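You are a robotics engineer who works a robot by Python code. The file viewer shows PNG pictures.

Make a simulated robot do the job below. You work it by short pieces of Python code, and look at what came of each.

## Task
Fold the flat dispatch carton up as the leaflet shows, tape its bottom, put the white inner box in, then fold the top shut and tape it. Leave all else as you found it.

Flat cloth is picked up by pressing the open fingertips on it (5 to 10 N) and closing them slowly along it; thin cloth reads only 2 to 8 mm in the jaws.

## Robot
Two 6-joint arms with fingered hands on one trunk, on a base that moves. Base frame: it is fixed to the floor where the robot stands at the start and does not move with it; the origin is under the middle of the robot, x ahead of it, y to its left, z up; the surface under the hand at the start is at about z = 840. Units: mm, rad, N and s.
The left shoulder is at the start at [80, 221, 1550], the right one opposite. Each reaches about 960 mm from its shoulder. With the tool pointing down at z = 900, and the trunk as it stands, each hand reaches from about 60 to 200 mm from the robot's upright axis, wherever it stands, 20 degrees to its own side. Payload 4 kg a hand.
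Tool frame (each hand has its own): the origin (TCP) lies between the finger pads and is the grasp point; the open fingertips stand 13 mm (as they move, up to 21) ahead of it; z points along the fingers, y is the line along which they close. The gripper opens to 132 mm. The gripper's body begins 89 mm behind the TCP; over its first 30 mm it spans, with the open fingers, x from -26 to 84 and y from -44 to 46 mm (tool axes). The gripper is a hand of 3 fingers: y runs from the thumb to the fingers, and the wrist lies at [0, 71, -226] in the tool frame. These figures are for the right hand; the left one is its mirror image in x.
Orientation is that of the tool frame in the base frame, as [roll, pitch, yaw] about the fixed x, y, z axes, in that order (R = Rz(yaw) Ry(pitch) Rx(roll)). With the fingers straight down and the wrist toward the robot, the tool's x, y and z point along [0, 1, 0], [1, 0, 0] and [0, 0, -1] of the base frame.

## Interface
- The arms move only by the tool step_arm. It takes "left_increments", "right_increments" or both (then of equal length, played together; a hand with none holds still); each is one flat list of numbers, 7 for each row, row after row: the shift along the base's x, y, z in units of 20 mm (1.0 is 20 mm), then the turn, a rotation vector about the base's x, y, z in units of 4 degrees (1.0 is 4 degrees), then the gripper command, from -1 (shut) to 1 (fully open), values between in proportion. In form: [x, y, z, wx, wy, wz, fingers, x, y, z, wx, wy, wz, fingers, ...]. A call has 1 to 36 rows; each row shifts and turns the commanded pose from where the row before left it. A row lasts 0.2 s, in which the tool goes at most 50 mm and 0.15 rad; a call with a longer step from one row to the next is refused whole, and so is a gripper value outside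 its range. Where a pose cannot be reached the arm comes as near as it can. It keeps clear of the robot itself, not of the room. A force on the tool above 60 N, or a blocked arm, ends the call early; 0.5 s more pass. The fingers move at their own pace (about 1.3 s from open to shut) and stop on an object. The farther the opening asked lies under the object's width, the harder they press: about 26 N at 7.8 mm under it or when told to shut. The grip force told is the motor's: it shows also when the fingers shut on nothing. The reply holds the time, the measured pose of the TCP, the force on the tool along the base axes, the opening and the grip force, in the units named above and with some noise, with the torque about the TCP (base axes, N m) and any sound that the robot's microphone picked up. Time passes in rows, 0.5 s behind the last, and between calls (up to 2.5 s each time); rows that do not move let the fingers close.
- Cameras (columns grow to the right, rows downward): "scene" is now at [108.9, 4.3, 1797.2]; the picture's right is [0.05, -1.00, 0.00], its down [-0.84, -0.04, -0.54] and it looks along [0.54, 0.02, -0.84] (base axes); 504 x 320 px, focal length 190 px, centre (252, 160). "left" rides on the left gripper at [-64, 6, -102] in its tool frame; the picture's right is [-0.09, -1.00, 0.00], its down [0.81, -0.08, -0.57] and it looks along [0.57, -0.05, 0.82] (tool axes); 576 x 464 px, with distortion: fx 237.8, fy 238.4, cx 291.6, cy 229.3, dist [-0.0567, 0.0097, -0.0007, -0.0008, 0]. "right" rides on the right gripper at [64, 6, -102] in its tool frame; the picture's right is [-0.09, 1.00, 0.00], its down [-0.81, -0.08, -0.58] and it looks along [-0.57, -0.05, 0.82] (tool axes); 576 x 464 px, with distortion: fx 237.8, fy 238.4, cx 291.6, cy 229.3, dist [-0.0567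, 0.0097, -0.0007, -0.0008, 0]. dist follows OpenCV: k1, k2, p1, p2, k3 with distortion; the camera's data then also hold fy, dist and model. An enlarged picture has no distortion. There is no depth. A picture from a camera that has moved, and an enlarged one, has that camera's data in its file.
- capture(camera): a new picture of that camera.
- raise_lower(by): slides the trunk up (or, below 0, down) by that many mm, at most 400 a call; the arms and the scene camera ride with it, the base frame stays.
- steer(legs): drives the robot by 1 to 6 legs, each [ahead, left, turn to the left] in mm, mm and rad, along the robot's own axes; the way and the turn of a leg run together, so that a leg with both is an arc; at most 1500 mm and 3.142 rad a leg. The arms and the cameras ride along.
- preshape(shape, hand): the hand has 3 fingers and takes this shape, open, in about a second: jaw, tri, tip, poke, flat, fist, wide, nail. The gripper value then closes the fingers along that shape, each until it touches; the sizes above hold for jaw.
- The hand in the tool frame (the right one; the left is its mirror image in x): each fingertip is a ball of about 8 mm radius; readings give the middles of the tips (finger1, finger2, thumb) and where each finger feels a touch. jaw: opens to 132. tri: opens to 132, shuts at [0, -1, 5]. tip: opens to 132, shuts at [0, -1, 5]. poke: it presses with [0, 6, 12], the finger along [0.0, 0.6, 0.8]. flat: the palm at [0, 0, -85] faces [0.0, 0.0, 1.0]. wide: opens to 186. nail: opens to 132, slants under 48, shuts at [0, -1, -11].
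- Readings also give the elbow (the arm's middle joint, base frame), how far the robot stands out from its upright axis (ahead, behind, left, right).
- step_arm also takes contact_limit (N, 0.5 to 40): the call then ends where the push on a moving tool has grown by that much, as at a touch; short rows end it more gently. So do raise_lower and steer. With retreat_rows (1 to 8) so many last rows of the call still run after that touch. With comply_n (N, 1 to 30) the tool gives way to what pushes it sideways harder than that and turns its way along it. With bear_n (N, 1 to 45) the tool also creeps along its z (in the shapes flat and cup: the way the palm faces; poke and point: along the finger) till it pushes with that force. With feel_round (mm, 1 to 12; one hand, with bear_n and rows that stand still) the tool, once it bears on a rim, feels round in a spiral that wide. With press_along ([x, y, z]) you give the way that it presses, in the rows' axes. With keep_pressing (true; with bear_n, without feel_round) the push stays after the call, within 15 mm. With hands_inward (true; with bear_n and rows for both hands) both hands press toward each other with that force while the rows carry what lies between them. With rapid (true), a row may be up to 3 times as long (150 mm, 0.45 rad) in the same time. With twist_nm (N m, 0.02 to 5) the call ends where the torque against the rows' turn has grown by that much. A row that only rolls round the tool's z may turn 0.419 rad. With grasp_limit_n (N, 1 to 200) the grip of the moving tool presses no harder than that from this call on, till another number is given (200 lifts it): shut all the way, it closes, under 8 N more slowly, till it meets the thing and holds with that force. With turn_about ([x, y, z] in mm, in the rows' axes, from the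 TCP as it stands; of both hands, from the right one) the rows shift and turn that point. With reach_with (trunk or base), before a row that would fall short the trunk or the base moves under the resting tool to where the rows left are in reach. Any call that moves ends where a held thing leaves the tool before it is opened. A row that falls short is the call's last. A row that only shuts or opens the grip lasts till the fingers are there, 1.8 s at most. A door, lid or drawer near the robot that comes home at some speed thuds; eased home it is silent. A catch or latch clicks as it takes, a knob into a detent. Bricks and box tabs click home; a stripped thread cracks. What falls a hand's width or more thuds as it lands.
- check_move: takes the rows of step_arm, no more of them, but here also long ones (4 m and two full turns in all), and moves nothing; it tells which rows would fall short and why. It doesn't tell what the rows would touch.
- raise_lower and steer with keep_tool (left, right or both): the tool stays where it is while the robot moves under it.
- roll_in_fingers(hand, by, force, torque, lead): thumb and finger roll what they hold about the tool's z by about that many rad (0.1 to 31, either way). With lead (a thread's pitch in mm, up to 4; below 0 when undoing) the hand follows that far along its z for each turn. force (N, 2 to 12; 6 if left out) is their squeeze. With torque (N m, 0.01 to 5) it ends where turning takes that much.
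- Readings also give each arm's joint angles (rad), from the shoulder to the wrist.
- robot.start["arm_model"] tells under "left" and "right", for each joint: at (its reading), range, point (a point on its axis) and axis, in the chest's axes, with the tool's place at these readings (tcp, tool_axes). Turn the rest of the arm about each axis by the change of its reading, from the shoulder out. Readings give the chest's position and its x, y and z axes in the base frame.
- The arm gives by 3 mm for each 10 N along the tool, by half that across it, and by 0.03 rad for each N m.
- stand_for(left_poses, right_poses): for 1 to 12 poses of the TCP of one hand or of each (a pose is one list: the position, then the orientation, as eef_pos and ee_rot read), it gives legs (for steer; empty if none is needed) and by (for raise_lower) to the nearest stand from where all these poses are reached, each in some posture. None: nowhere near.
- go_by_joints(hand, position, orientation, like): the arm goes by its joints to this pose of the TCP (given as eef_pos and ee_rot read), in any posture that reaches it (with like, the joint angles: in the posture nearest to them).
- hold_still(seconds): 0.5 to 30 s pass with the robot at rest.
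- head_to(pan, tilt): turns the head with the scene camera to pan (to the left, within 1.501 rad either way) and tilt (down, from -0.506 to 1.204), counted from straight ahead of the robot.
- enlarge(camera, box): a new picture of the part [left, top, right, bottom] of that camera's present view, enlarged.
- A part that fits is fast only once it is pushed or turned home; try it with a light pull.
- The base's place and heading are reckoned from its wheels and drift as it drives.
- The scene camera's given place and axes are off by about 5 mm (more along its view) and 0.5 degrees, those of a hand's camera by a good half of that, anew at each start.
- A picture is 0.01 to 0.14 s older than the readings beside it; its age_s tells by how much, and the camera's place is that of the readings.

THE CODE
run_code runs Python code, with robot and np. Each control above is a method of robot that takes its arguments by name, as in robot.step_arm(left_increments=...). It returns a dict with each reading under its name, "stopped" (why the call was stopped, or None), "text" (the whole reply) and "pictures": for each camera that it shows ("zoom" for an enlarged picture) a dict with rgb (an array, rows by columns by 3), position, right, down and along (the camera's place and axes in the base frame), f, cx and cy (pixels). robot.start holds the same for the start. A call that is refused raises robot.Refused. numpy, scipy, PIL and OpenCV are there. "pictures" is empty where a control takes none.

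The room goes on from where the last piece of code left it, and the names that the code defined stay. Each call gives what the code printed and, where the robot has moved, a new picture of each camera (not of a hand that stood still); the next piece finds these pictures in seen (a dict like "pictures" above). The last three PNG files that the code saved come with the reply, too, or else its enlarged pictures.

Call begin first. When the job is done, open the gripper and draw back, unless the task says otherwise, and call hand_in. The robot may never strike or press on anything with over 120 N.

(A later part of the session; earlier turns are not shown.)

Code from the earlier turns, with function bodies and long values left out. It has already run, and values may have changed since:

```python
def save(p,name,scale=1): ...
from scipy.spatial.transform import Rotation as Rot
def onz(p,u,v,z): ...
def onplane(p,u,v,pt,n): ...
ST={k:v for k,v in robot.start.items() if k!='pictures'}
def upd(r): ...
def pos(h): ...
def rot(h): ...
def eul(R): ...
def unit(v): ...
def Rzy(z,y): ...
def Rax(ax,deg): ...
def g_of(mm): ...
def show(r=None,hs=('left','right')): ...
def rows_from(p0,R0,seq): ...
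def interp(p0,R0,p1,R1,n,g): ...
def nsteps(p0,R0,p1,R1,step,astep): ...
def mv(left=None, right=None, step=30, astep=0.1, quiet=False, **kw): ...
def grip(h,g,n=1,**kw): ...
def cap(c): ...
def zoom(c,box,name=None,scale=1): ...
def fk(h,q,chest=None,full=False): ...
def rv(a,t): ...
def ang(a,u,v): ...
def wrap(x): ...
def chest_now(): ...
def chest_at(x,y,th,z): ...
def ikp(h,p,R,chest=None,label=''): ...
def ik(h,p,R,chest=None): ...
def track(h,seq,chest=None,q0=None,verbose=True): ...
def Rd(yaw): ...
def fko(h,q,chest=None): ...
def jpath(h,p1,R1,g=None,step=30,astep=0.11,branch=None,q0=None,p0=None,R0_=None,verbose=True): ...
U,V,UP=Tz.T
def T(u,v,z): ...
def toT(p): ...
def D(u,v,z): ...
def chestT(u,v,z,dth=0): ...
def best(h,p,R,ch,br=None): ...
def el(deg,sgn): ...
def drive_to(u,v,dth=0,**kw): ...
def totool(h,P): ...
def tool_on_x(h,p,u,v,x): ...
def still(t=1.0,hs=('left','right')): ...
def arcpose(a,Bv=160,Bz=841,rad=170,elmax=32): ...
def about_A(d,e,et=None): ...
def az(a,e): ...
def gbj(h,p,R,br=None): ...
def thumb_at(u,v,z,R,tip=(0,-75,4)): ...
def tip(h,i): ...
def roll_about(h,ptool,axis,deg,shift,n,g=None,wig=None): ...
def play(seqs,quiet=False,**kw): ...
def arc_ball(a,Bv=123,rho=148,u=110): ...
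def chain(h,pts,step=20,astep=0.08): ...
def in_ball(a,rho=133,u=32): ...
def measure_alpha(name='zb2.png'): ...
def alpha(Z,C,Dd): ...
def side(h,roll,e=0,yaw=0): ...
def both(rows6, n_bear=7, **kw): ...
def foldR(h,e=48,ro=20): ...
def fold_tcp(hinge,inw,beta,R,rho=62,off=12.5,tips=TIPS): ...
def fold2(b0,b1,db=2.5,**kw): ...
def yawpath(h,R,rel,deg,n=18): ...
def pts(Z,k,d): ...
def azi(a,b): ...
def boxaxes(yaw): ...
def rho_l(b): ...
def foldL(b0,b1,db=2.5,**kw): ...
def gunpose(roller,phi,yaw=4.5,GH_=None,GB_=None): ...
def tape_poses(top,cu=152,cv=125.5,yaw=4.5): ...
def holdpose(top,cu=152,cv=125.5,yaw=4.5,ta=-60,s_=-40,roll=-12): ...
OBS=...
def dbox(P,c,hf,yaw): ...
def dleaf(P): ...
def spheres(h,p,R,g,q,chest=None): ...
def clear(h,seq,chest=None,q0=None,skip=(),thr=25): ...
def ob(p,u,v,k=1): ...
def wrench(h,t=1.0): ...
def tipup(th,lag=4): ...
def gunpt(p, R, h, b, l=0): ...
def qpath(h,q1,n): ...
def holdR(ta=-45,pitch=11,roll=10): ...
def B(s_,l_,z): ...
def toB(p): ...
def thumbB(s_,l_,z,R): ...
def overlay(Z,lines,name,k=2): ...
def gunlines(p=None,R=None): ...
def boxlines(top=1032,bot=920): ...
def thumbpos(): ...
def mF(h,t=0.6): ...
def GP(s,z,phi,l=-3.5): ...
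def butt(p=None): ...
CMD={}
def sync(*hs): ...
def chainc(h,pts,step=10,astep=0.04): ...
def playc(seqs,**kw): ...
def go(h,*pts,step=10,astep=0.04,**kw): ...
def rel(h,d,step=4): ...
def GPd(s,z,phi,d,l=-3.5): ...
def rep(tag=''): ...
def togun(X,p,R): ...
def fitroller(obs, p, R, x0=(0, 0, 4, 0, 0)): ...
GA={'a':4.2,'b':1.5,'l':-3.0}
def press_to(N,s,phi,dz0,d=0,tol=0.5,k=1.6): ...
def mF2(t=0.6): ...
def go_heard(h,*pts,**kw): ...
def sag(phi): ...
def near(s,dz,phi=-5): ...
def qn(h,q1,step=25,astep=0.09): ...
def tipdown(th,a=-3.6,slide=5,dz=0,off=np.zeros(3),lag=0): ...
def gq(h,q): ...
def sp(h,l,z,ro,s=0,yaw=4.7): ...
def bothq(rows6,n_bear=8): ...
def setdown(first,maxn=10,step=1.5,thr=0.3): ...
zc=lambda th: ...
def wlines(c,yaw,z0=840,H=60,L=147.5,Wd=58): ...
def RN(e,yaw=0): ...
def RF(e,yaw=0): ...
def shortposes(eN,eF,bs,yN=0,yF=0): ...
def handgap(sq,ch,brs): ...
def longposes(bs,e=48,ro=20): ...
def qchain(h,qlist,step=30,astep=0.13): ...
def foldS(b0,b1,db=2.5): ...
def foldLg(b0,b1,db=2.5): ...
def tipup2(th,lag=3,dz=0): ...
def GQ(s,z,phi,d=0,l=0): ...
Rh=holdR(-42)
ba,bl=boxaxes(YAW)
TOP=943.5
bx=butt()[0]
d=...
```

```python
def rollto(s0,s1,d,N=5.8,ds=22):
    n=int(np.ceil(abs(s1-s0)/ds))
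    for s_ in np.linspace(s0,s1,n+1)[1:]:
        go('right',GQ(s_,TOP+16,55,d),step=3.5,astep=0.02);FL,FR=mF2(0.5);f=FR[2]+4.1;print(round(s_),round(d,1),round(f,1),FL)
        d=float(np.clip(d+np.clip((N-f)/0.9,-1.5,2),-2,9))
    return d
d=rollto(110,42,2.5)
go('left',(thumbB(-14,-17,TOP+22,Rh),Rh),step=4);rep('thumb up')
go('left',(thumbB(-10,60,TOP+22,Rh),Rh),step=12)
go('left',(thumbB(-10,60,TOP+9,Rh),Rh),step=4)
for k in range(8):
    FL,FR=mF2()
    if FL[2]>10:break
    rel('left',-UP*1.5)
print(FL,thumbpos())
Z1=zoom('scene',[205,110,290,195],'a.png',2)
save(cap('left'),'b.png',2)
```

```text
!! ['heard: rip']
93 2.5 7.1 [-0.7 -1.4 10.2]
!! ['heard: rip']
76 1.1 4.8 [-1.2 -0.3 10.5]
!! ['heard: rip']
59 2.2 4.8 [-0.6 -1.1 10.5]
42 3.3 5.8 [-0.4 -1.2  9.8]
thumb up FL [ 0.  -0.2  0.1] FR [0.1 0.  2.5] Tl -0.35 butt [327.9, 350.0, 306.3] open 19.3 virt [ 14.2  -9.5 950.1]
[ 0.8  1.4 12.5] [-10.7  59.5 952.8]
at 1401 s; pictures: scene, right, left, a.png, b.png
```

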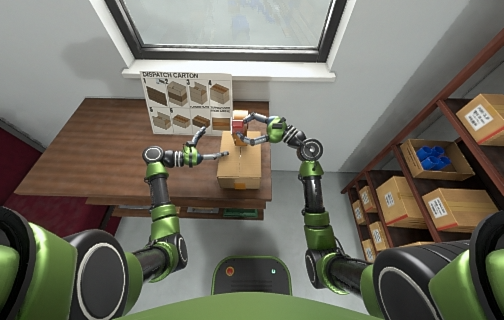

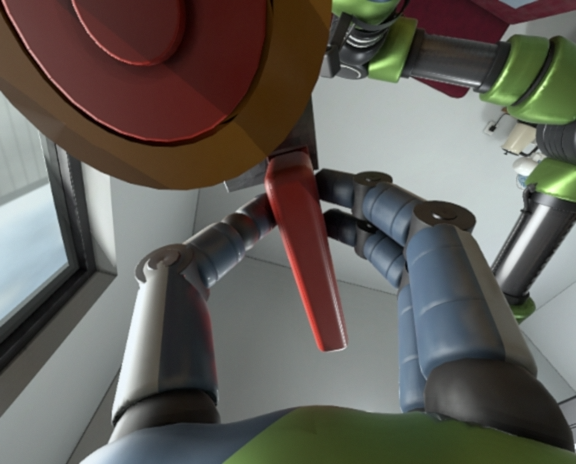

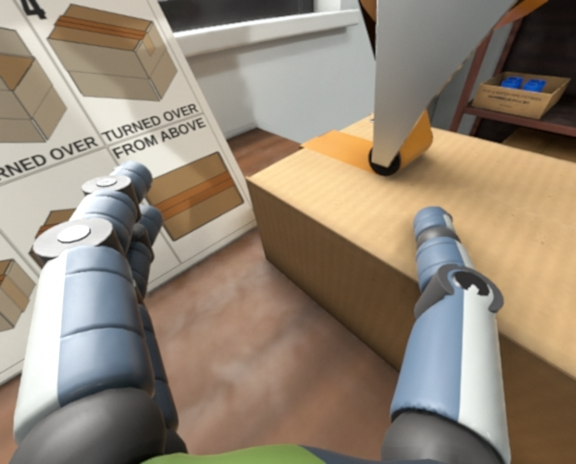

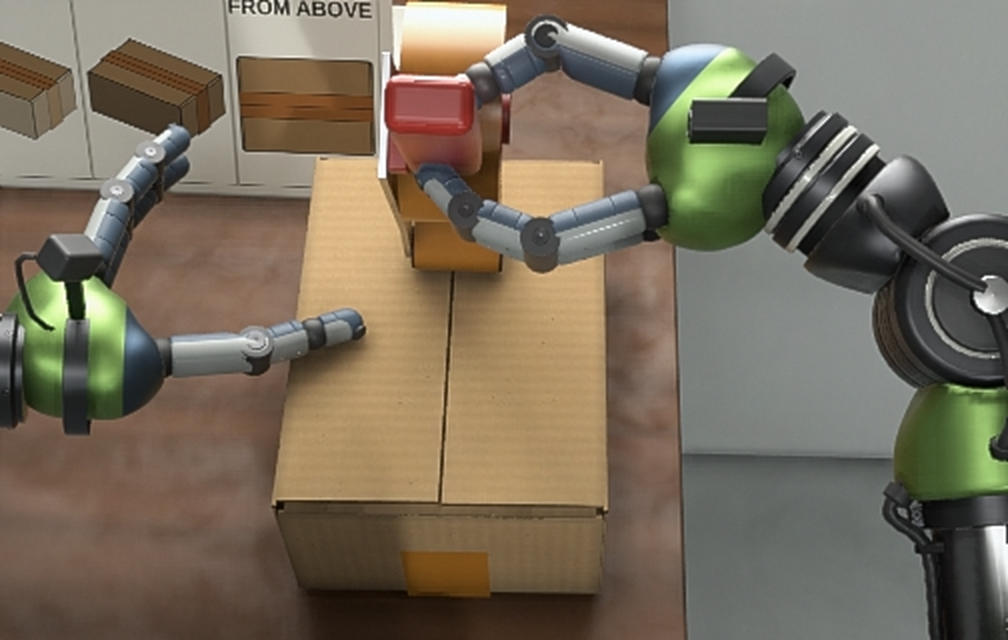

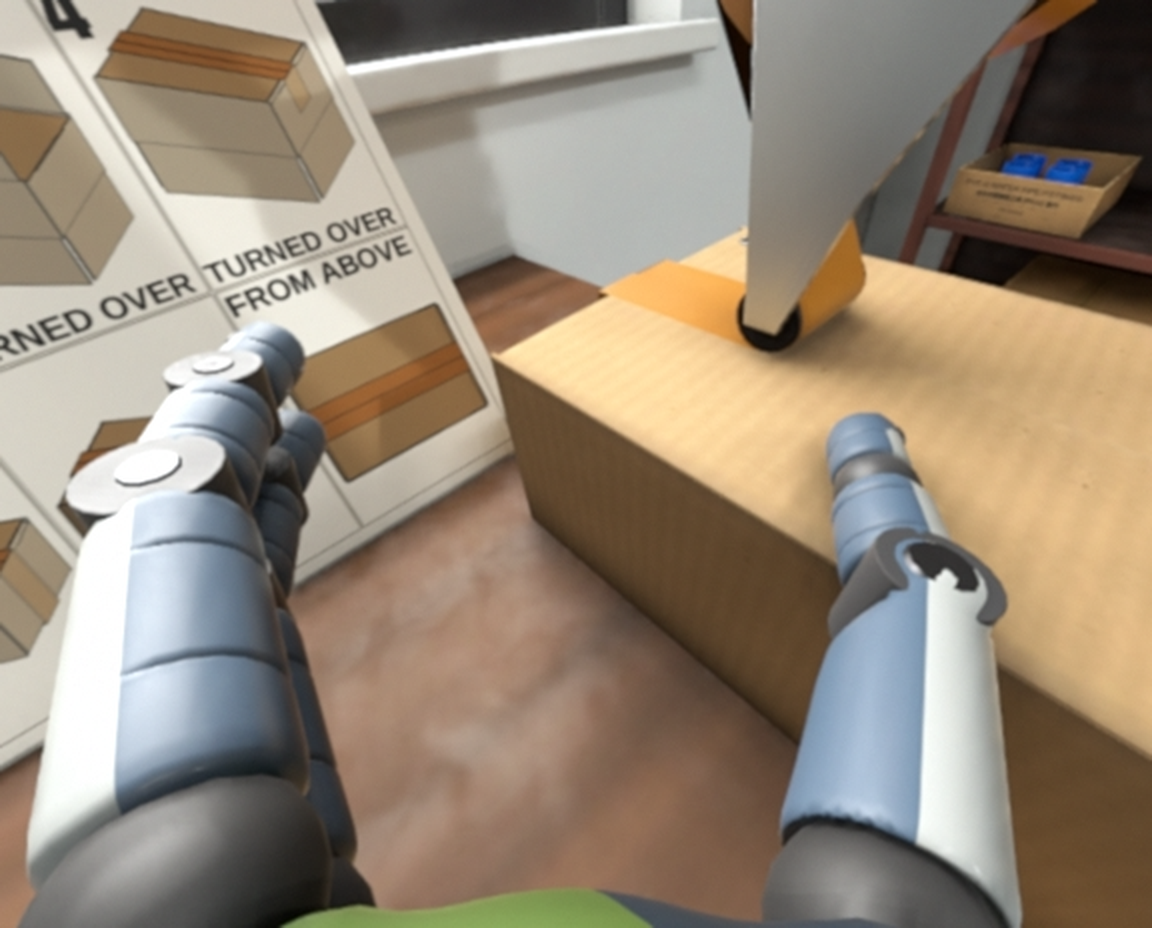

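```python
GA['l']=-2.0
d=rollto(42,-111,d)
playc({'right':chainc('right',[GQ(-111,TOP+20,55,-2),GQ(-111,TOP+30,55,-3)],step=3,astep=0.03),'left':chainc('left',[(thumbB(-10,60,TOP+19,Rh),Rh)],step=3)})
rep('lifted')
r=upd(robot.steer(legs=[[-90,0,0]],keep_tool='both'));print(ST['robot x, y, heading']);sync()
def thumbdown(s,l,N=11):
    go('left',(thumbB(s,l,TOP+18,Rh),Rh),(thumbB(s,l,TOP+8.5,Rh),Rh),step=6)
    for k in range(8):
        FL,FR=mF2()
        if FL[2]>N:break
        rel('left',-UP*1.5)
    print(FL,thumbpos())
thumbdown(-10,60)
Z1=zoom('scene',[205,115,285,195],'a.png',2)
```

```text
!! ['heard: rip']
20 3.3 6.9 [ 0.9  1.7 12.6]
!! ['heard: rip, rip']
-2 2.1 4.5 [ 0.6  1.9 12.4]
!! ['heard: rip']
-24 3.5 5.8 [ 0.9  1.1 12.4]
!! ['heard: rip']
-45 3.5 5.7 [ 1.3  1.4 12.6]
!! ['heard: rip']
-67 3.6 5.7 [ 0.4  1.7 13. ]
!! ['heard: rip']
-89 3.7 5.5 [ 0.6  0.8 12.3]
!! ['heard: rip']
-111 4.1 5.6 [ 0.8  2.  12.3]
lifted FL [-0.2  0.1  0.1] FR [ 0.2 -0.2 -4.2] Tl 0.22 butt [308.2, 354.0, 302.8] open 19.6 virt [-121.4   -5.1  967.6]
[111.1, -325.0, 0.084]
[ 3.   1.4 13. ] [ -8.   59.9 952.9]
at 1431 s; pictures: scene, right, a.png
```

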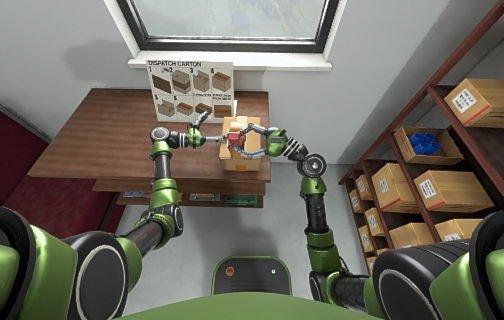

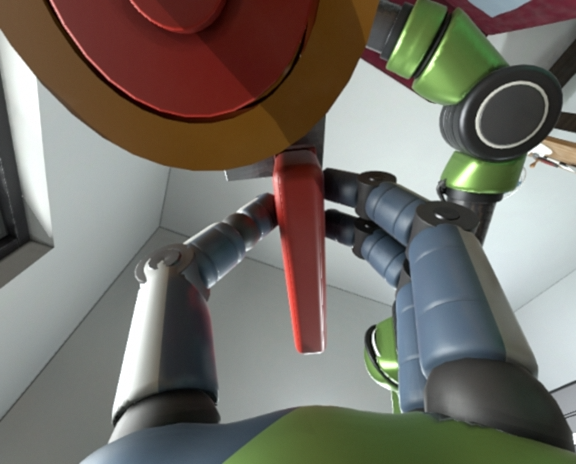

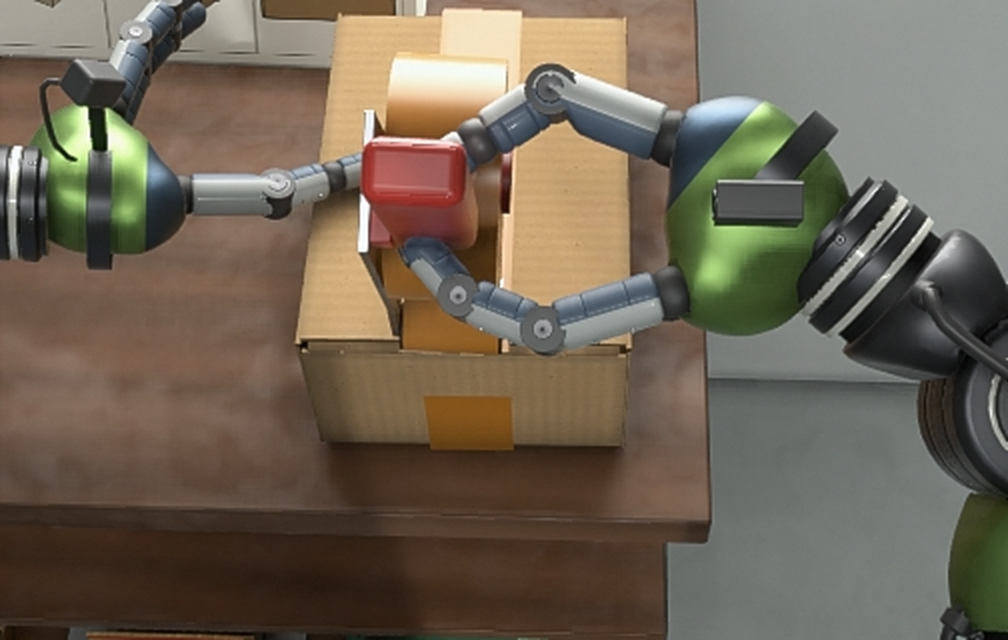

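```python
GA.update(a=4.5,l=-7.0)
seq=chainc('right',[GQ(-130,TOP+33,42,sag(42)),GQ(-146,TOP+26,28,sag(28)),GQ(-155,TOP+10,12,sag(12)),GQ(-155,TOP-6,-5,sag(-3))],step=8,astep=0.035)
clear('right',seq,skip=('roller','roll','handle'))
playc({'right':seq});rep('round')
def near(s,dz,phi=-5): return GQ(s,TOP+dz,phi,-5)
def nearwall(dzs=(-18,-28,-38)):
    s_=-146
    while s_<-124:
        go('right',near(s_,-8),step=2,astep=0.02);FL,FR=mF2(0.5);print(s_,FL,FR)
        if -FR[0]>5:break
        s_+=2 if -FR[0]<0.8 else (1.5 if -FR[0]<3 else 1.0)
    for dz in dzs:
        go('right',near(s_,dz),step=2.5,astep=0.02);FL,FR=mF2(0.6);print(dz,s_,FL,FR)
        while -FR[0]<4.8 and s_<-124:
            s_+=0.8;go('right',near(s_,dz),step=2,astep=0.02);FL,FR=mF2(0.6);print(dz,s_,FL,FR)
    return s_
s_=nearwall();rep()
Z1=zoom('scene',[215,145,270,190],'a.png',2)
```

```text
right clearance ok
round FL [ 2.4  2.5 13.3] FR [ 0.1 -0.1 -4.3] Tl 0.27 butt [302.9, 351.0, 301.1] open 18.7 virt [-154.6  -11.6  945.4]
-146 [ 2.4  1.8 13.1] [ 0.1  0.  -4.1]
-144 [ 2.3  2.1 12.8] [-0.4 -0.4 -4.1]
-142 [ 2.3  2.4 13.3] [-0.3  0.4 -4. ]
-140 [ 1.8  2.9 13.6] [ 0.2  0.2 -4.1]
-138 [ 2.3  2.3 13.5] [-0.  -0.2 -4.1]
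-136 [ 1.9  2.1 13.2] [-0.1 -0.5 -4.3]
-134 [ 1.9  2.1 13.2] [-1.8  0.  -3.9]
!! ['heard: rip']
-132.5 [ 2.6  2.4 12.6] [-6.6 -0.  -3.5]
!! ['heard: rip']
-18 -132.5 [ 2.3  2.  12.8] [-5.  -0.4 -3.5]
!! ['heard: rip']
-28 -132.5 [ 2.6  1.8 12.5] [-7.7  0.  -3.6]
-38 -132.5 [ 2.8  2.6 13.1] [-5.2 -0.4 -3.2]
 FL [ 2.3  2.5 13. ] FR [-5.2 -0.1 -3.5] Tl 0.35 butt [297.8, 348.0, 299.3] open 18.4 virt [-135.6  -11.9  913.9]
at 1457 s; pictures: scene, right, a.png
```

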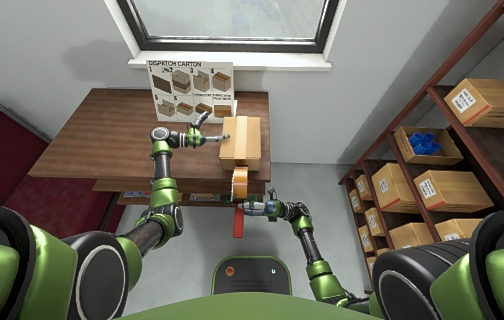

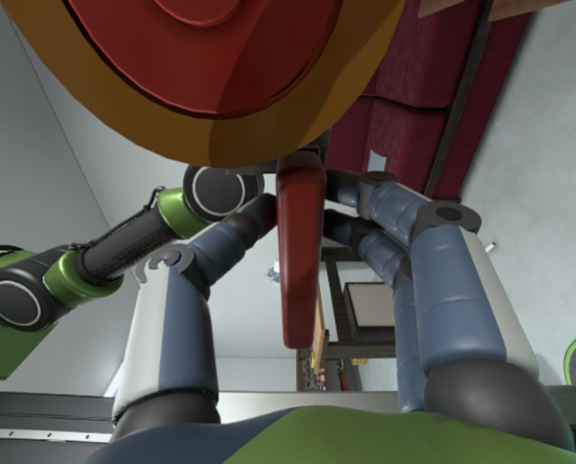

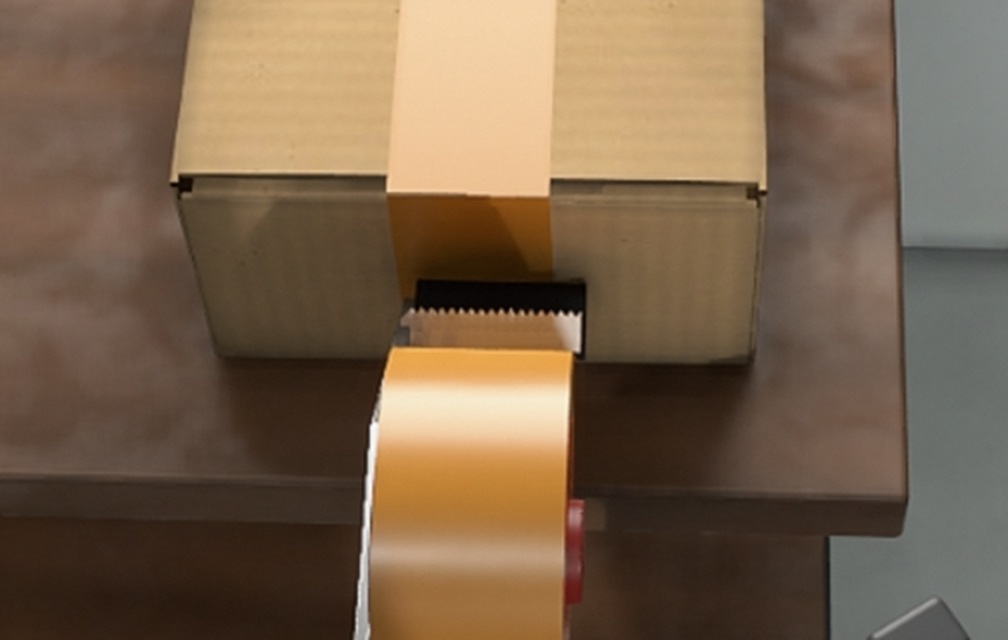

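```python
go('right',near(-140,-38),step=2,astep=0.02)
GA['l']=-1.5
def cut():
    go('right',*[GQ(s_,TOP-42,phi,sag(phi)) for phi,s_ in ((15,-142),(35,-143),(57,-148))],step=9,astep=0.05);rep('tilted')
    GA['a']=1.0+(butt()[0]-299.5)/2.45;print(GA)
    for s_,d in ((-144,0),(-140,0),(-138,-1.5),(-138,-3),(-138,-4.5),(-138,-6),(-138,-7.5)):
        hd=go_heard('right',GQ(s_,TOP-44,57,sag(57)+d),step=3,astep=0.03);rep((s_,d))
        if hd:return True
print(cut())
```

```text
tilted FL [ 1.5  1.6 12.9] FR [ 0.3  0.2 -4.2] Tl 0.17 butt [294.9, 348.0, 297.4] open 18.8 virt [-149.4   -8.2  902.1]
{'a': np.float64(-0.8775510204081725), 'b': 1.5, 'l': -1.5}
(-144, 0) FL [ 1.7  1.1 13.1] FR [ 0.1 -0.1 -3.8] Tl 0.22 butt [294.0, 347.0, 297.7] open 18.8 virt [-129.2   -8.1  909.2]
(-140, 0) FL [ 1.3  1.6 12.9] FR [ 0.2 -0.1 -4.3] Tl 0.23 butt [294.0, 347.0, 297.7] open 18.8 virt [-126.9   -8.3  908. ]
(-138, -1.5) FL [ 1.5  2.2 13.4] FR [-0.8  0.1 -4.1] Tl 0.29 butt [291.9, 348.0, 297.5] open 18.8 virt [-121.8   -8.   911.5]
(-138, -3) FL [ 1.6  1.3 13. ] FR [-1.7 -0.6 -3.4] Tl 0.39 butt [288.8, 346.0, 296.8] open 18.8 virt [-117.4   -6.5  911.7]
!! ['heard: snap']
(-138, -4.5) FL [ 2.   1.9 13. ] FR [-2.1 -0.2 -3.2] Tl 0.51 butt [285.8, 346.0, 296.2] open 18.9 virt [-112.8   -6.5  914.5]
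True
at 1472 s; pictures: scene, right
```

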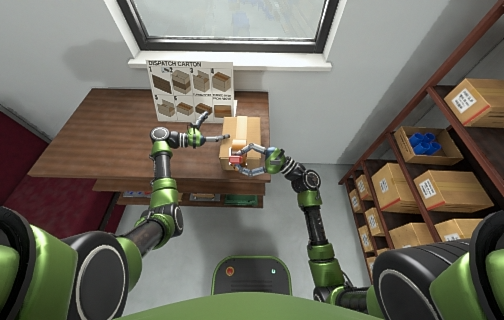

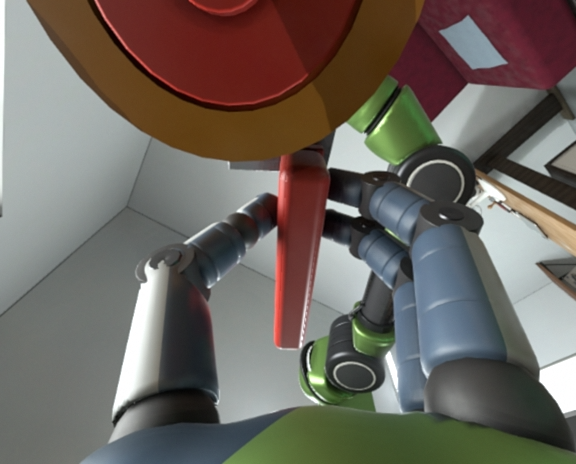

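```python
go('right',GQ(-141,TOP-44,57,sag(57)+1),GQ(-170,TOP-36,60,sag(60)),GQ(-175,TOP+45,78,sag(78)),GQ(-60,TOP+60,80,sag(80)),step=12,astep=0.05)
go('left',(thumbB(-10,60,TOP+19,Rh),Rh))
rep()
```

```text
FL [-0.2 -0.3 -0.1] FR [ 0.4 -0.2 -4.4] Tl 0.13 butt [296.5, 349.0, 301.5] open 18.9 virt [ -50.4   -8.  1007.3]
at 1479 s; pictures: scene, right, left
```

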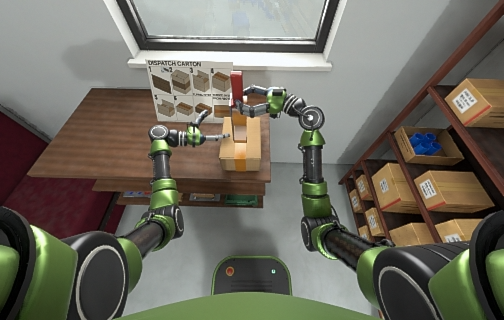

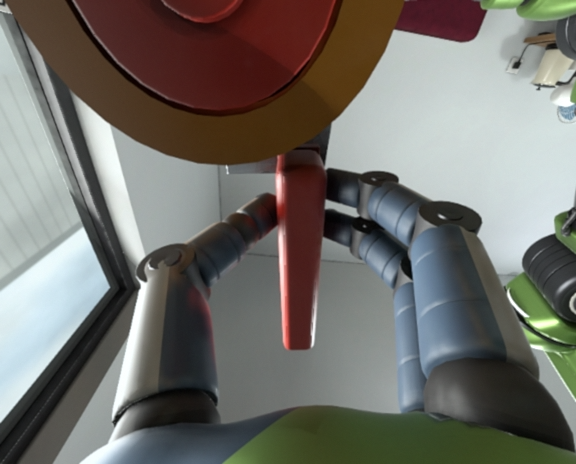

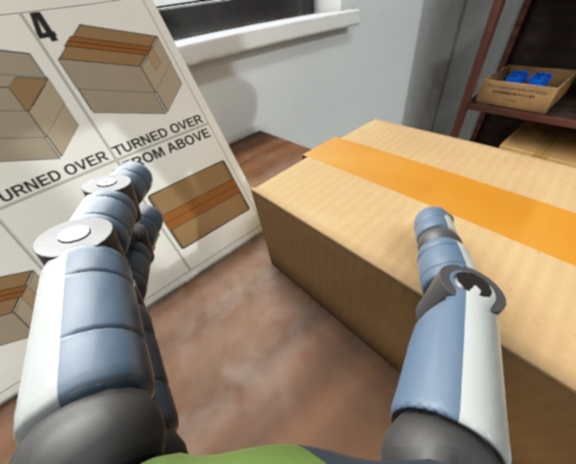

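```python
zoom('scene',(200,105,280,185),'z1.png');zoom('scene',(140,55,240,130),'z2.png');zoom('left',(230,90,450,260),'z3.png')
print(ST.keys())
```

```text
dict_keys(['stopped', 'text', 'time', 'left_eef_pos', 'left_ee_rot', 'left_wrist_force', 'left_ft_torque', 'left_opening', 'left_finger_force', 'left_shape', 'left_fingertips', 'left_joint angles', 'left_elbow', 'right_eef_pos', 'right_ee_rot', 'right_wrist_force', 'right_ft_torque', 'right_opening', 'right_finger_force', 'right_shape', 'right_fingertips', 'right_joint angles', 'right_elbow', 'trunk travel left (down, up)', 'robot x, y, heading', 'stands out', 'chest position', 'chest axes', 'head pan, tilt', 'arm_model', 'left hand out of reach, approached as far as the arm can', 'right hand out of reach, approached as far as the arm can', "left joints allow a turn about the tool's z of", "right joints allow a turn about the tool's z of", 'left_mean force', 'right_mean force', 'left_touch', 'right_touch', 'stopped in row 5 (left hand)', 'stopped in row 8 (right hand)', 'stopped in row 4 (left hand)', 'stopped in row 9 (right hand)', 'stopped in row 10 (right hand)', 'stopped in row 6 (right hand)', 'stopped in row 16 (right hand)', 'heard'])
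at 1479 s; pictures: z1.png, z2.png, z3.png
```

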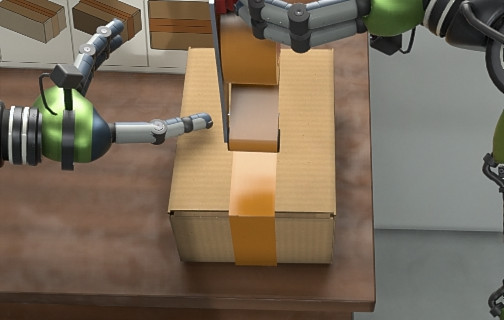

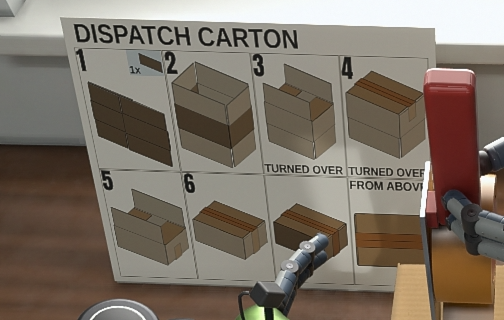

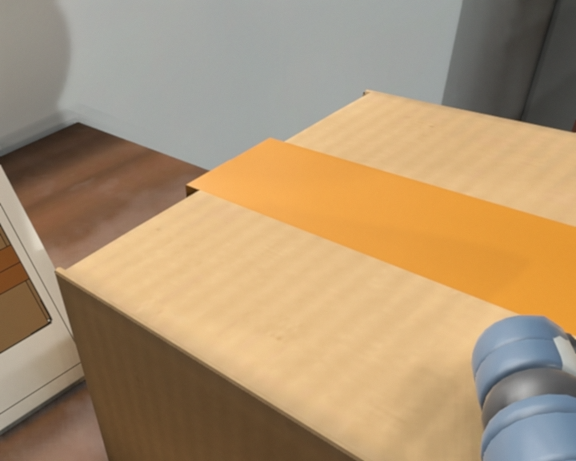

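```python
print(OBS)
print(ST['left_joint angles'],ST['right_joint angles'],ST['chest position'],ST['robot x, y, heading'])
print(toB(pos('left')),toB(pos('right')))
```

```text
{'table': ((310, 550, 820), (310, 555, 20), 0), 'roller': ((47, 493, 868), (24, 18, 28), 0), 'roll': ((100, 591, 870), (55, 55, 30), 0), 'handle': ((80, 715, 868), (12, 70, 20), 0), 'carton': ((np.float64(166.47363000882606), np.float64(120.2435184466844), 893), (124, 88, 53), -0.7)}
[0.283, 0.367, 0.0, 1.34, 1.337, -1.752, 0.033] [-0.091, 0.297, 0.0, 1.936, -2.028, 0.89, 0.599] [112.1, -324.1, 1355.8] [111.2, -324.9, 0.084]
[ 35.6 116.  975.9] [ -61.4   -6.7 1196.7]
at 1479 s; pictures: none, as the robot has not moved
```

```python
import time
rng=np.random.default_rng(0)
camp=np.array([-64,6,-102.]);camd=np.array([0.57,-0.05,0.82])
ch=chestT(-400,70,1356,0)
def mincl(h,p,R,g,q,ch):
    S_=spheres(h,p,R,g,q,ch);P=np.array([toT(x[1]) for x in S_]);rr=np.array([x[2] for x in S_])
    return min((dleaf(P)-rr).min(),(dbox(P,*OBS['carton'])-rr).min(),(dbox(P,*OBS['table'])-rr).min())
tgt=B(124,0,TOP-45);res=[];t0=time.time()
n=0
while time.time()-t0<25:
    c=B(rng.uniform(150,230),rng.uniform(-20,140),TOP+rng.uniform(20,200))
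    R=Rot.from_rotvec(rng.normal(size=3)*0.6).as_matrix()@Rh
    d=tgt-c;dist=np.linalg.norm(d);d/=dist
    if d@(R@camd)<np.cos(np.radians(38)):continue
    p=c-R@camp;n+=1
    m,q=best('left',p,R,ch,-1)
    if m<0.15:continue
    cl=mincl('left',p,R,1.0,q,ch)
    if cl<30:continue
    res.append((-(d@ba)/dist*200,m,cl,c,R,p,q))
res.sort(key=lambda x:-x[0]);print(n,len(res))
for x in res[:10]: print(round(x[0],2),round(x[1],2),round(x[2]),'cam',toB(x[3]),'tcp',toB(x[5]),np.round(x[6],2),'rot',round(np.linalg.norm(Rot.from_matrix(x[4]@Rh.T).as_rotvec()),2))
```

```text
28484 1339
0.68 0.49 31 cam [ 222.    -7.6 1037. ] tcp [179.   34.8 932.6] [-0.3  0.8  0.   1.   0.1 -1.5  1.9] rot 1.69
0.61 0.35 36 cam [ 216.1   20.9 1044.4] tcp [171.9 -57.3 964.1] [-0.   0.9  0.   0.5  1.6 -1.6  1. ] rot 1.26
0.58 0.48 30 cam [ 220.9  -15.6 1053. ] tcp [170.9 -64.1 954.6] [-0.1  0.8  0.   0.9  1.2 -1.5  1.5] rot 1.39
0.57 0.63 30 cam [ 195.5    4.5 1039.8] tcp [181.9 -65.4 942.4] [-0.1  0.6  0.   1.   1.4 -1.4  1.1] rot 1.09
0.55 0.58 36 cam [ 201.6   -5.4 1048.1] tcp [186.3 -63.1 943.3] [-0.1  0.7  0.   1.   1.3 -1.4  1.1] rot 1.06
0.53 0.47 32 cam [ 208.9  -14.3 1056.2] tcp [168.4 -73.8 959.5] [-0.1  0.8  0.   0.9  1.3 -1.5  1.3] rot 1.25
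0.53 0.3 35 cam [ 193.2  -18.9 1044.1] tcp [162.4 -74.3 941.5] [-0.1  0.8  0.   0.7  1.3 -1.7  0.8] rot 1.0
0.52 0.58 30 cam [ 215.6  -14.9 1062. ] tcp [176.8 -68.1 961. ] [-0.1  0.7  0.   1.   1.1 -1.4  1.6] rot 1.36
0.51 0.27 39 cam [ 226.7   19.3 1068.9] tcp [ 126.4    0.9 1004.6] [-0.1  1.2  0.   0.3  0.8 -1.7  2. ] rot 2.07
0.51 0.2 31 cam [ 197.    -3.4 1050.4] tcp [146.4 -51.9 952.3] [-0.   0.9  0.   0.6  1.3 -1.8  1. ] rot 1.18
at 1479 s; pictures: none, as the robot has not moved
```

```python
go('left',(thumbB(-10,70,TOP+35,Rh),Rh))
r=upd(robot.steer(legs=[[90,0,0]],keep_tool='both'));sync();print(r['stopped'],toT(np.array(ST['chest position'])))
go('right',GQ(-115,TOP+60,80,sag(80)))
gc=toT(B(-85,0,1130));OBS['gun']=(tuple(gc),(85,35,135),-0.7)
for k in ('roller','roll','handle'): OBS['_'+k]=OBS.pop(k) if k in OBS else OBS['_'+k]
HOMEOBS={k:OBS.pop(k) for k in ('_roller','_roll','_handle')}
c2=[x for x in res if x[2]>42]
c2.sort(key=lambda x:-(x[0]-0.15*np.linalg.norm(Rot.from_matrix(x[4]@Rh.T).as_rotvec())))
for x in c2[:6]:
    print(round(x[0],2),round(x[1],2),round(x[2]),'cam',toB(x[3]),'tcp',toB(x[5]),np.round(x[6],2),'rot',round(np.linalg.norm(Rot.from_matrix(x[4]@Rh.T).as_rotvec()),2))
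    mid=(B(90,110,1060),Rh)
    seq=chainc('left',[(B(36,126,1050),Rh),(x[5]+UP*70+bl*20,x[4]),(x[5],x[4])],15,0.06)
    track('left',seq);clear('left',seq,thr=35)
```

```text
None [-396.2   69.9 1356.1]
0.48 0.56 43 cam [ 208.   -16.6 1064.2] tcp [186.6 -62.8 954.9] [-0.1  0.7  0.   1.1  1.1 -1.4  1.3] rot 1.12
left min margin 0.13 at 3/28 [0.36, 0.19, 0.0, 1.81, 1.43, -1.88, 0.31] jump 0.08 end [-0.12, 0.71, 0.0, 1.02, 1.15, -1.44, 1.29]
left clearance {('gun', 'tip'): (6, 6), ('gun', 'kn'): (2, 9), ('gun', 'palm'): (27, 13), ('gun', 'fore'): (34, 27)}
0.46 0.3 42 cam [ 202.6   -1.9 1064.7] tcp [173.2 -63.9 965.6] [-0.   0.8  0.   0.7  1.4 -1.7  0.9] rot 1.01
left min margin 0.13 at 3/26 [0.36, 0.19, 0.0, 1.81, 1.43, -1.88, 0.31] jump 0.11 end [-0.05, 0.85, 0.0, 0.65, 1.39, -1.7, 0.88]
left clearance {('gun', 'tip'): (3, 6), ('gun', 'kn'): (3, 9)}
0.43 0.56 44 cam [ 212.1  -13.7 1079.4] tcp [200.1 -72.2 974.6] [-0.1  0.7  0.   1.   1.3 -1.4  1.1] rot 1.0
left min margin 0.13 at 3/26 [0.36, 0.19, 0.0, 1.81, 1.43, -1.88, 0.31] jump 0.08 end [-0.09, 0.73, 0.0, 0.95, 1.3, -1.44, 1.1]
left clearance {('gun', 'tip'): (7, 5), ('gun', 'kn'): (5, 8), ('gun', 'palm'): (33, 12)}
0.39 0.34 51 cam [ 223.7  -13.5 1099.6] tcp [ 195.9  -75.7 1000.1] [-0.1  0.9  0.   0.7  1.4 -1.7  0.9] rot 1.01
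left min margin 0.13 at 3/26 [0.36, 0.19, 0.0, 1.81, 1.43, -1.88, 0.31] jump 0.13 end [-0.07, 0.93, 0.0, 0.6, 1.39, -1.66, 0.92]
left clearance {('gun', 'tip'): (7, 6), ('gun', 'kn'): (7, 9)}
0.36 0.41 43 cam [ 182.4   -5.8 1069.2] tcp [179.7 -69.8 967. ] [-0.1  0.7  0.   0.9  1.4 -1.6  0.8] rot 0.78
left min margin 0.13 at 3/25 [0.36, 0.19, 0.0, 1.81, 1.43, -1.88, 0.31] jump 0.08 end [-0.06, 0.71, 0.0, 0.9, 1.38, -1.6, 0.77]
left clearance {('gun', 'tip'): (6, 6), ('gun', 'kn'): (2, 9), ('gun', 'palm'): (34, 12)}
0.35 0.33 47 cam [ 214.9  -15.5 1106.1] tcp [ 205.   -76.1 1002.3] [-0.1  0.9  0.   0.7  1.4 -1.7  0.7] rot 0.81
left min margin 0.13 at 3/26 [0.36, 0.19, 0.0, 1.81, 1.43, -1.88, 0.31] jump 0.12 end [-0.07, 0.91, 0.0, 0.63, 1.35, -1.67, 0.72]
left clearance {('gun', 'tip'): (7, 5), ('gun', 'kn'): (9, 9)}
at 1484 s; pictures: scene, right, left
```

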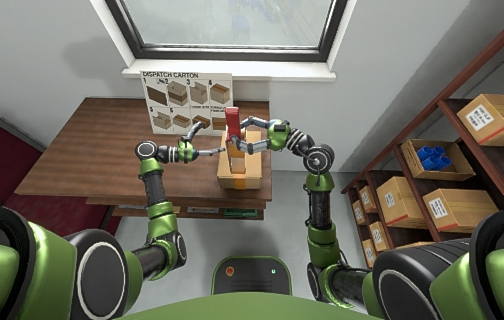

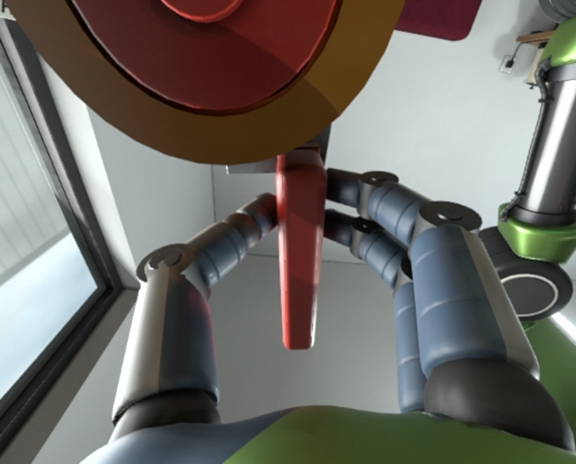

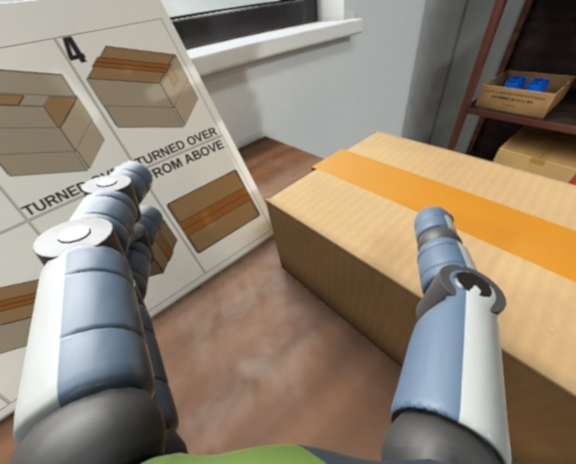

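```python
x=c2[4]
way=[(B(60,126,1030),Rh,0.3),(B(125,60,1040),Rh,0.3),(x[5]+UP*60+bl*30,x[4],0.3),(x[5],x[4],0.3)]
seq=chainc('left',way,15,0.06)
m,_=track('left',seq);clear('left',seq,thr=35)
print(handgap({'left':seq[::3],'right':[(pos('right'),rot('right'),-0.7)]*len(seq[::3])},None,(-1,1)))
```

```text
left min margin 0.15 at 0/29 [0.36, 0.18, 0.0, 1.69, 1.39, -1.86, 0.19] jump 0.06 end [-0.06, 0.71, 0.0, 0.9, 1.38, -1.6, 0.77]
left clearance ok
(116, 'fore', 'tip')
at 1484 s; pictures: none, as the robot has not moved
```

```python
back=[(CMD['left'][0].copy(),Rh,1.0)]
r=playc({'left':seq});show(r,('left',))
p=cap('left');save(p,'l.png',2)
```

```text
left p [ 939.3 -277.3  966.2] z [0.48, -0.67, -0.57] y [0.56, 0.73, -0.39] F [0.5, -0.6, 0.3] T [-0.01, 0.03, 0.01] open 85.9 gf 0.1 q [-0.06, 0.69, 0.0, 0.93, 1.39, -1.6, 0.78]
right_touch: [[12.1, 12.4, 4.3], [-10.7, 10.1, 4.6], [0.9, -10.5, 3.8]] | left joints allow a turn about the tool's z of: [4.189, -1.92]
at 1490 s; pictures: scene, left, l.png
```

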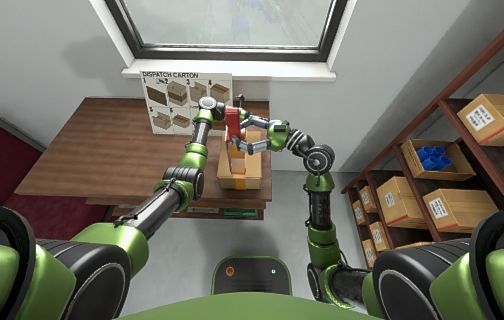

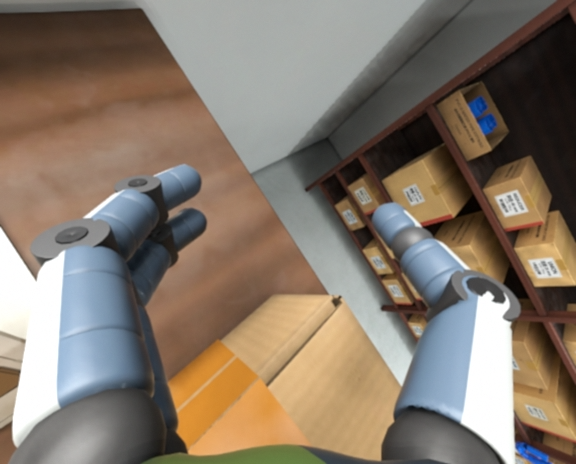

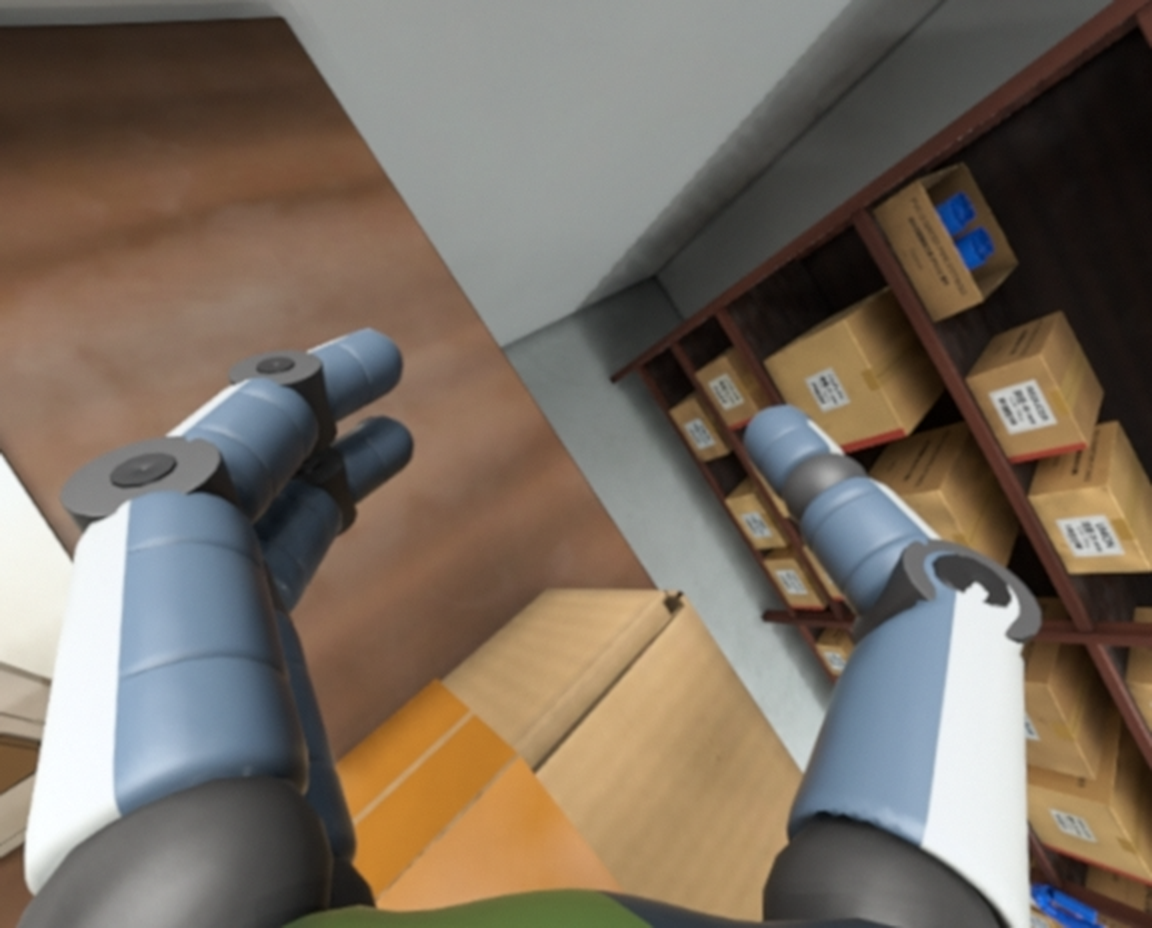

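```python
Z=zoom('left',(150,280,360,460),'z1.png',2)
def wallpt(p,px,py,s=123.5):
    return toB(onplane(p,px,py,B(s,0,900),ba))
try:
    for px,py in ((440/2,680/2),(468/2,711/2),(473/2,716/2),(520/2,760/2),(547/2,590/2),(668/2,592/2)):
        print(px,py,wallpt(p,px,py))
except Exception as e: print(e)
```

```text
220.0 340.0 [123.5 -18.5 854.1]
234.0 355.5 [123.5 -17.2 905.3]
236.5 358.0 [123.5 -17.1 911.8]
260.0 380.0 [123.5 -17.  954. ]
273.5 295.0 [123.5 -77.2 856.5]
334.0 296.0 [123.5 -77.2 949. ]
at 1490 s; pictures: z1.png
```

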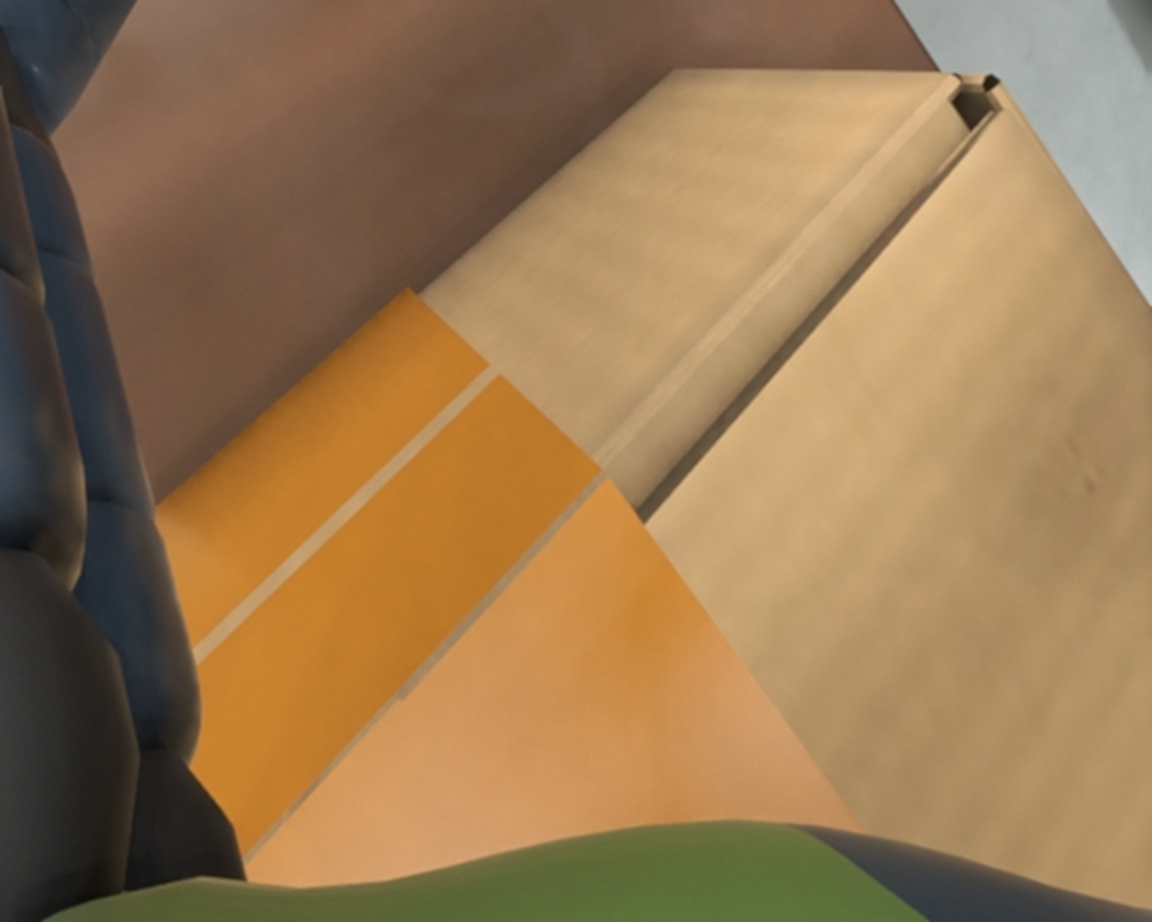

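```python
print(Z['rgb'].shape)
for nm,px,py,z in (('tape bot',408,288,840),('wall bot corner',672,70,843),('wall bot at tape',422,299,843),('top tape corner',607,478,944),('flap edge',645,524,943.5),('flap corner',1000,100,943.5)):
    print(nm,toB(onz(Z,px/2,py/2,z)))
for s in (118,120,122,124):
    print(s,[np.round(toB(onplane(Z,px/2,py/2,B(s,0,900),ba))[1:],1).tolist() for px,py in ((408,288),(490,365),(499,374),(600,468),(607,478),(672,70),(945,74))])
```

```text
(461, 576, 3)
tape bot [121.3 -18.3 840. ]
wall bot corner [120.5 -81.3 843. ]
wall bot at tape [118.8 -19.  843. ]
top tape corner [119.3 -18.2 944. ]
flap edge [112.6 -18.7 943.5]
flap corner [114.8 -83.2 943.5]
118 [[-18.9, 827.3], [-18.8, 890.9], [-18.7, 896.2], [-18.7, 938.5], [-18.5, 941.3], [-84.3, 833.7], [-84.4, 932.9]]
120 [[-18.6, 835.0], [-18.4, 896.6], [-18.4, 901.7], [-18.3, 942.7], [-18.1, 945.3], [-81.9, 841.2], [-81.9, 937.2]]
122 [[-18.2, 842.8], [-18.1, 902.3], [-18.0, 907.2], [-18.0, 946.8], [-17.8, 949.4], [-79.4, 848.8], [-79.5, 941.6]]
124 [[-17.8, 850.5], [-17.7, 908.0], [-17.7, 912.7], [-17.6, 951.0], [-17.4, 953.5], [-77.0, 856.3], [-77.0, 945.9]]
at 1490 s; pictures: none, as the robot has not moved
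```

```python
seq=chainc('left',[way[2],way[1],way[0],(thumbB(20,70,TOP+35,Rh),Rh,1.0)],15,0.06)
clear('left',seq,thr=20)
r=playc({'left':seq});show(r,('left',))
del OBS['gun']
thumbdown(20,60)
go('right',GQ(0,TOP+60,78,sag(78)),GQ(100,TOP+55,76,sag(76)),GQ(150,TOP+45,76,sag(76)),step=12,astep=0.05);rep('hover')
GA['a']=1+(butt()[0]-302.6)/2.45;print(GA)
go('right',GQ(150,TOP+45,76,sag(76)));rep('hover')
```

```text
left clearance ok
left p [816.5 -90.3 994.8] z [0.79, -0.59, -0.15] y [0.61, 0.76, 0.21] F [0.1, 0.0, 0.5] T [-0.01, -0.02, -0.03] open 130.9 gf 0.1 q [0.33, 0.22, 0.0, 1.6, 1.37, -1.82, 0.13]
right_touch: [[12.0, 12.2, 4.7], [-11.3, 10.6, 4.9], [0.6, -11.9, 4.3]] | left joints allow a turn about the tool's z of: [2.967, -2.793]
[-0.8  0.1 11.8] [ 21.2  58.8 952.6]
hover FL [-1.7 -0.6 11.5] FR [-0.   0.1 -4.6] Tl 0.16 butt [298.2, 348.0, 301.5] open 19.1 virt [160.2  -5.4 987.3]
{'a': np.float64(-0.8367346938775508), 'b': 1.5, 'l': -1.5}
hover FL [-2.  -0.8 11.9] FR [-0.1  0.2 -4.3] Tl 0.15 butt [297.6, 348.0, 301.5] open 19.1 virt [159.5  -5.6 987.6]
at 1510 s; pictures: scene, right, left
```

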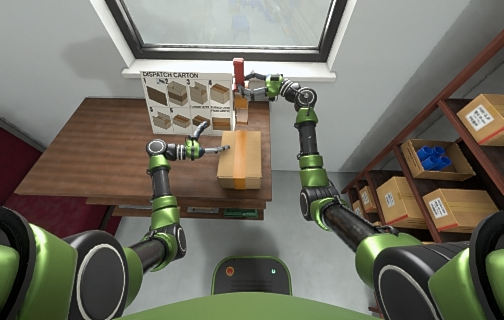

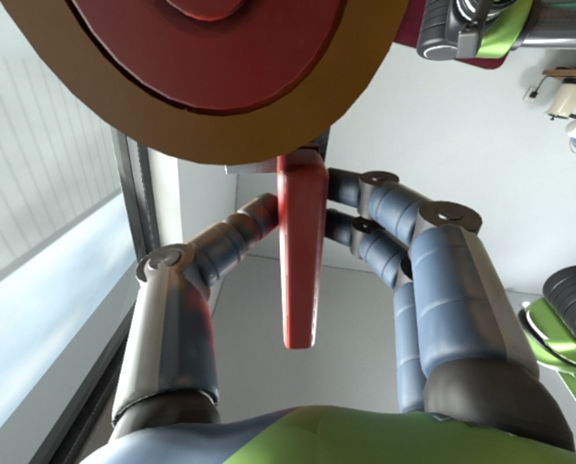

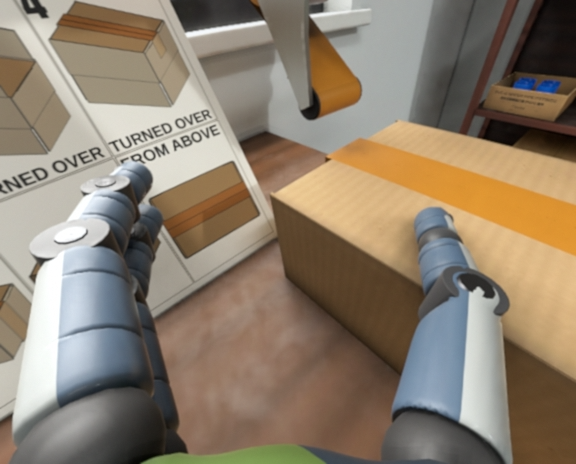

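```python
go('right',GQ(149,TOP-48,75,sag(75)),step=8);rep('down')
go('right',GQ(141,TOP-48,75,0),step=3,astep=0.02);rep('141')
for d in (4,9):
    hd=go_heard('right',GQ(136,TOP-48,75,d),step=3,astep=0.02);rep(d)
zoom('left',(250,40,430,200),'z1.png')
```

```text
down FL [-1.9 -0.5 12.1] FR [ 0.  -0.1 -4.2] Tl 0.14 butt [297.6, 348.0, 300.6] open 19.1 virt [158.4  -2.5 896.1]
141 FL [-2.1 -0.5 11.7] FR [ 0.9 -0.3 -4.4] Tl 0.01 butt [301.8, 349.0, 301.0] open 19.0 virt [147.7  -4.7 894.7]
4 FL [-2.3  0.1 11.8] FR [ 2.1  0.1 -4.4] Tl -0.28 butt [310.5, 348.0, 300.8] open 18.7 virt [130.1  -4.9 895.4]
9 FL [-1.2 -0.3 13. ] FR [ 3.   0.1 -4.3] Tl -0.36 butt [320.5, 347.0, 302.7] open 18.8 virt [116.6  -5.8 895.5]
at 1520 s; pictures: scene, right, z1.png
```

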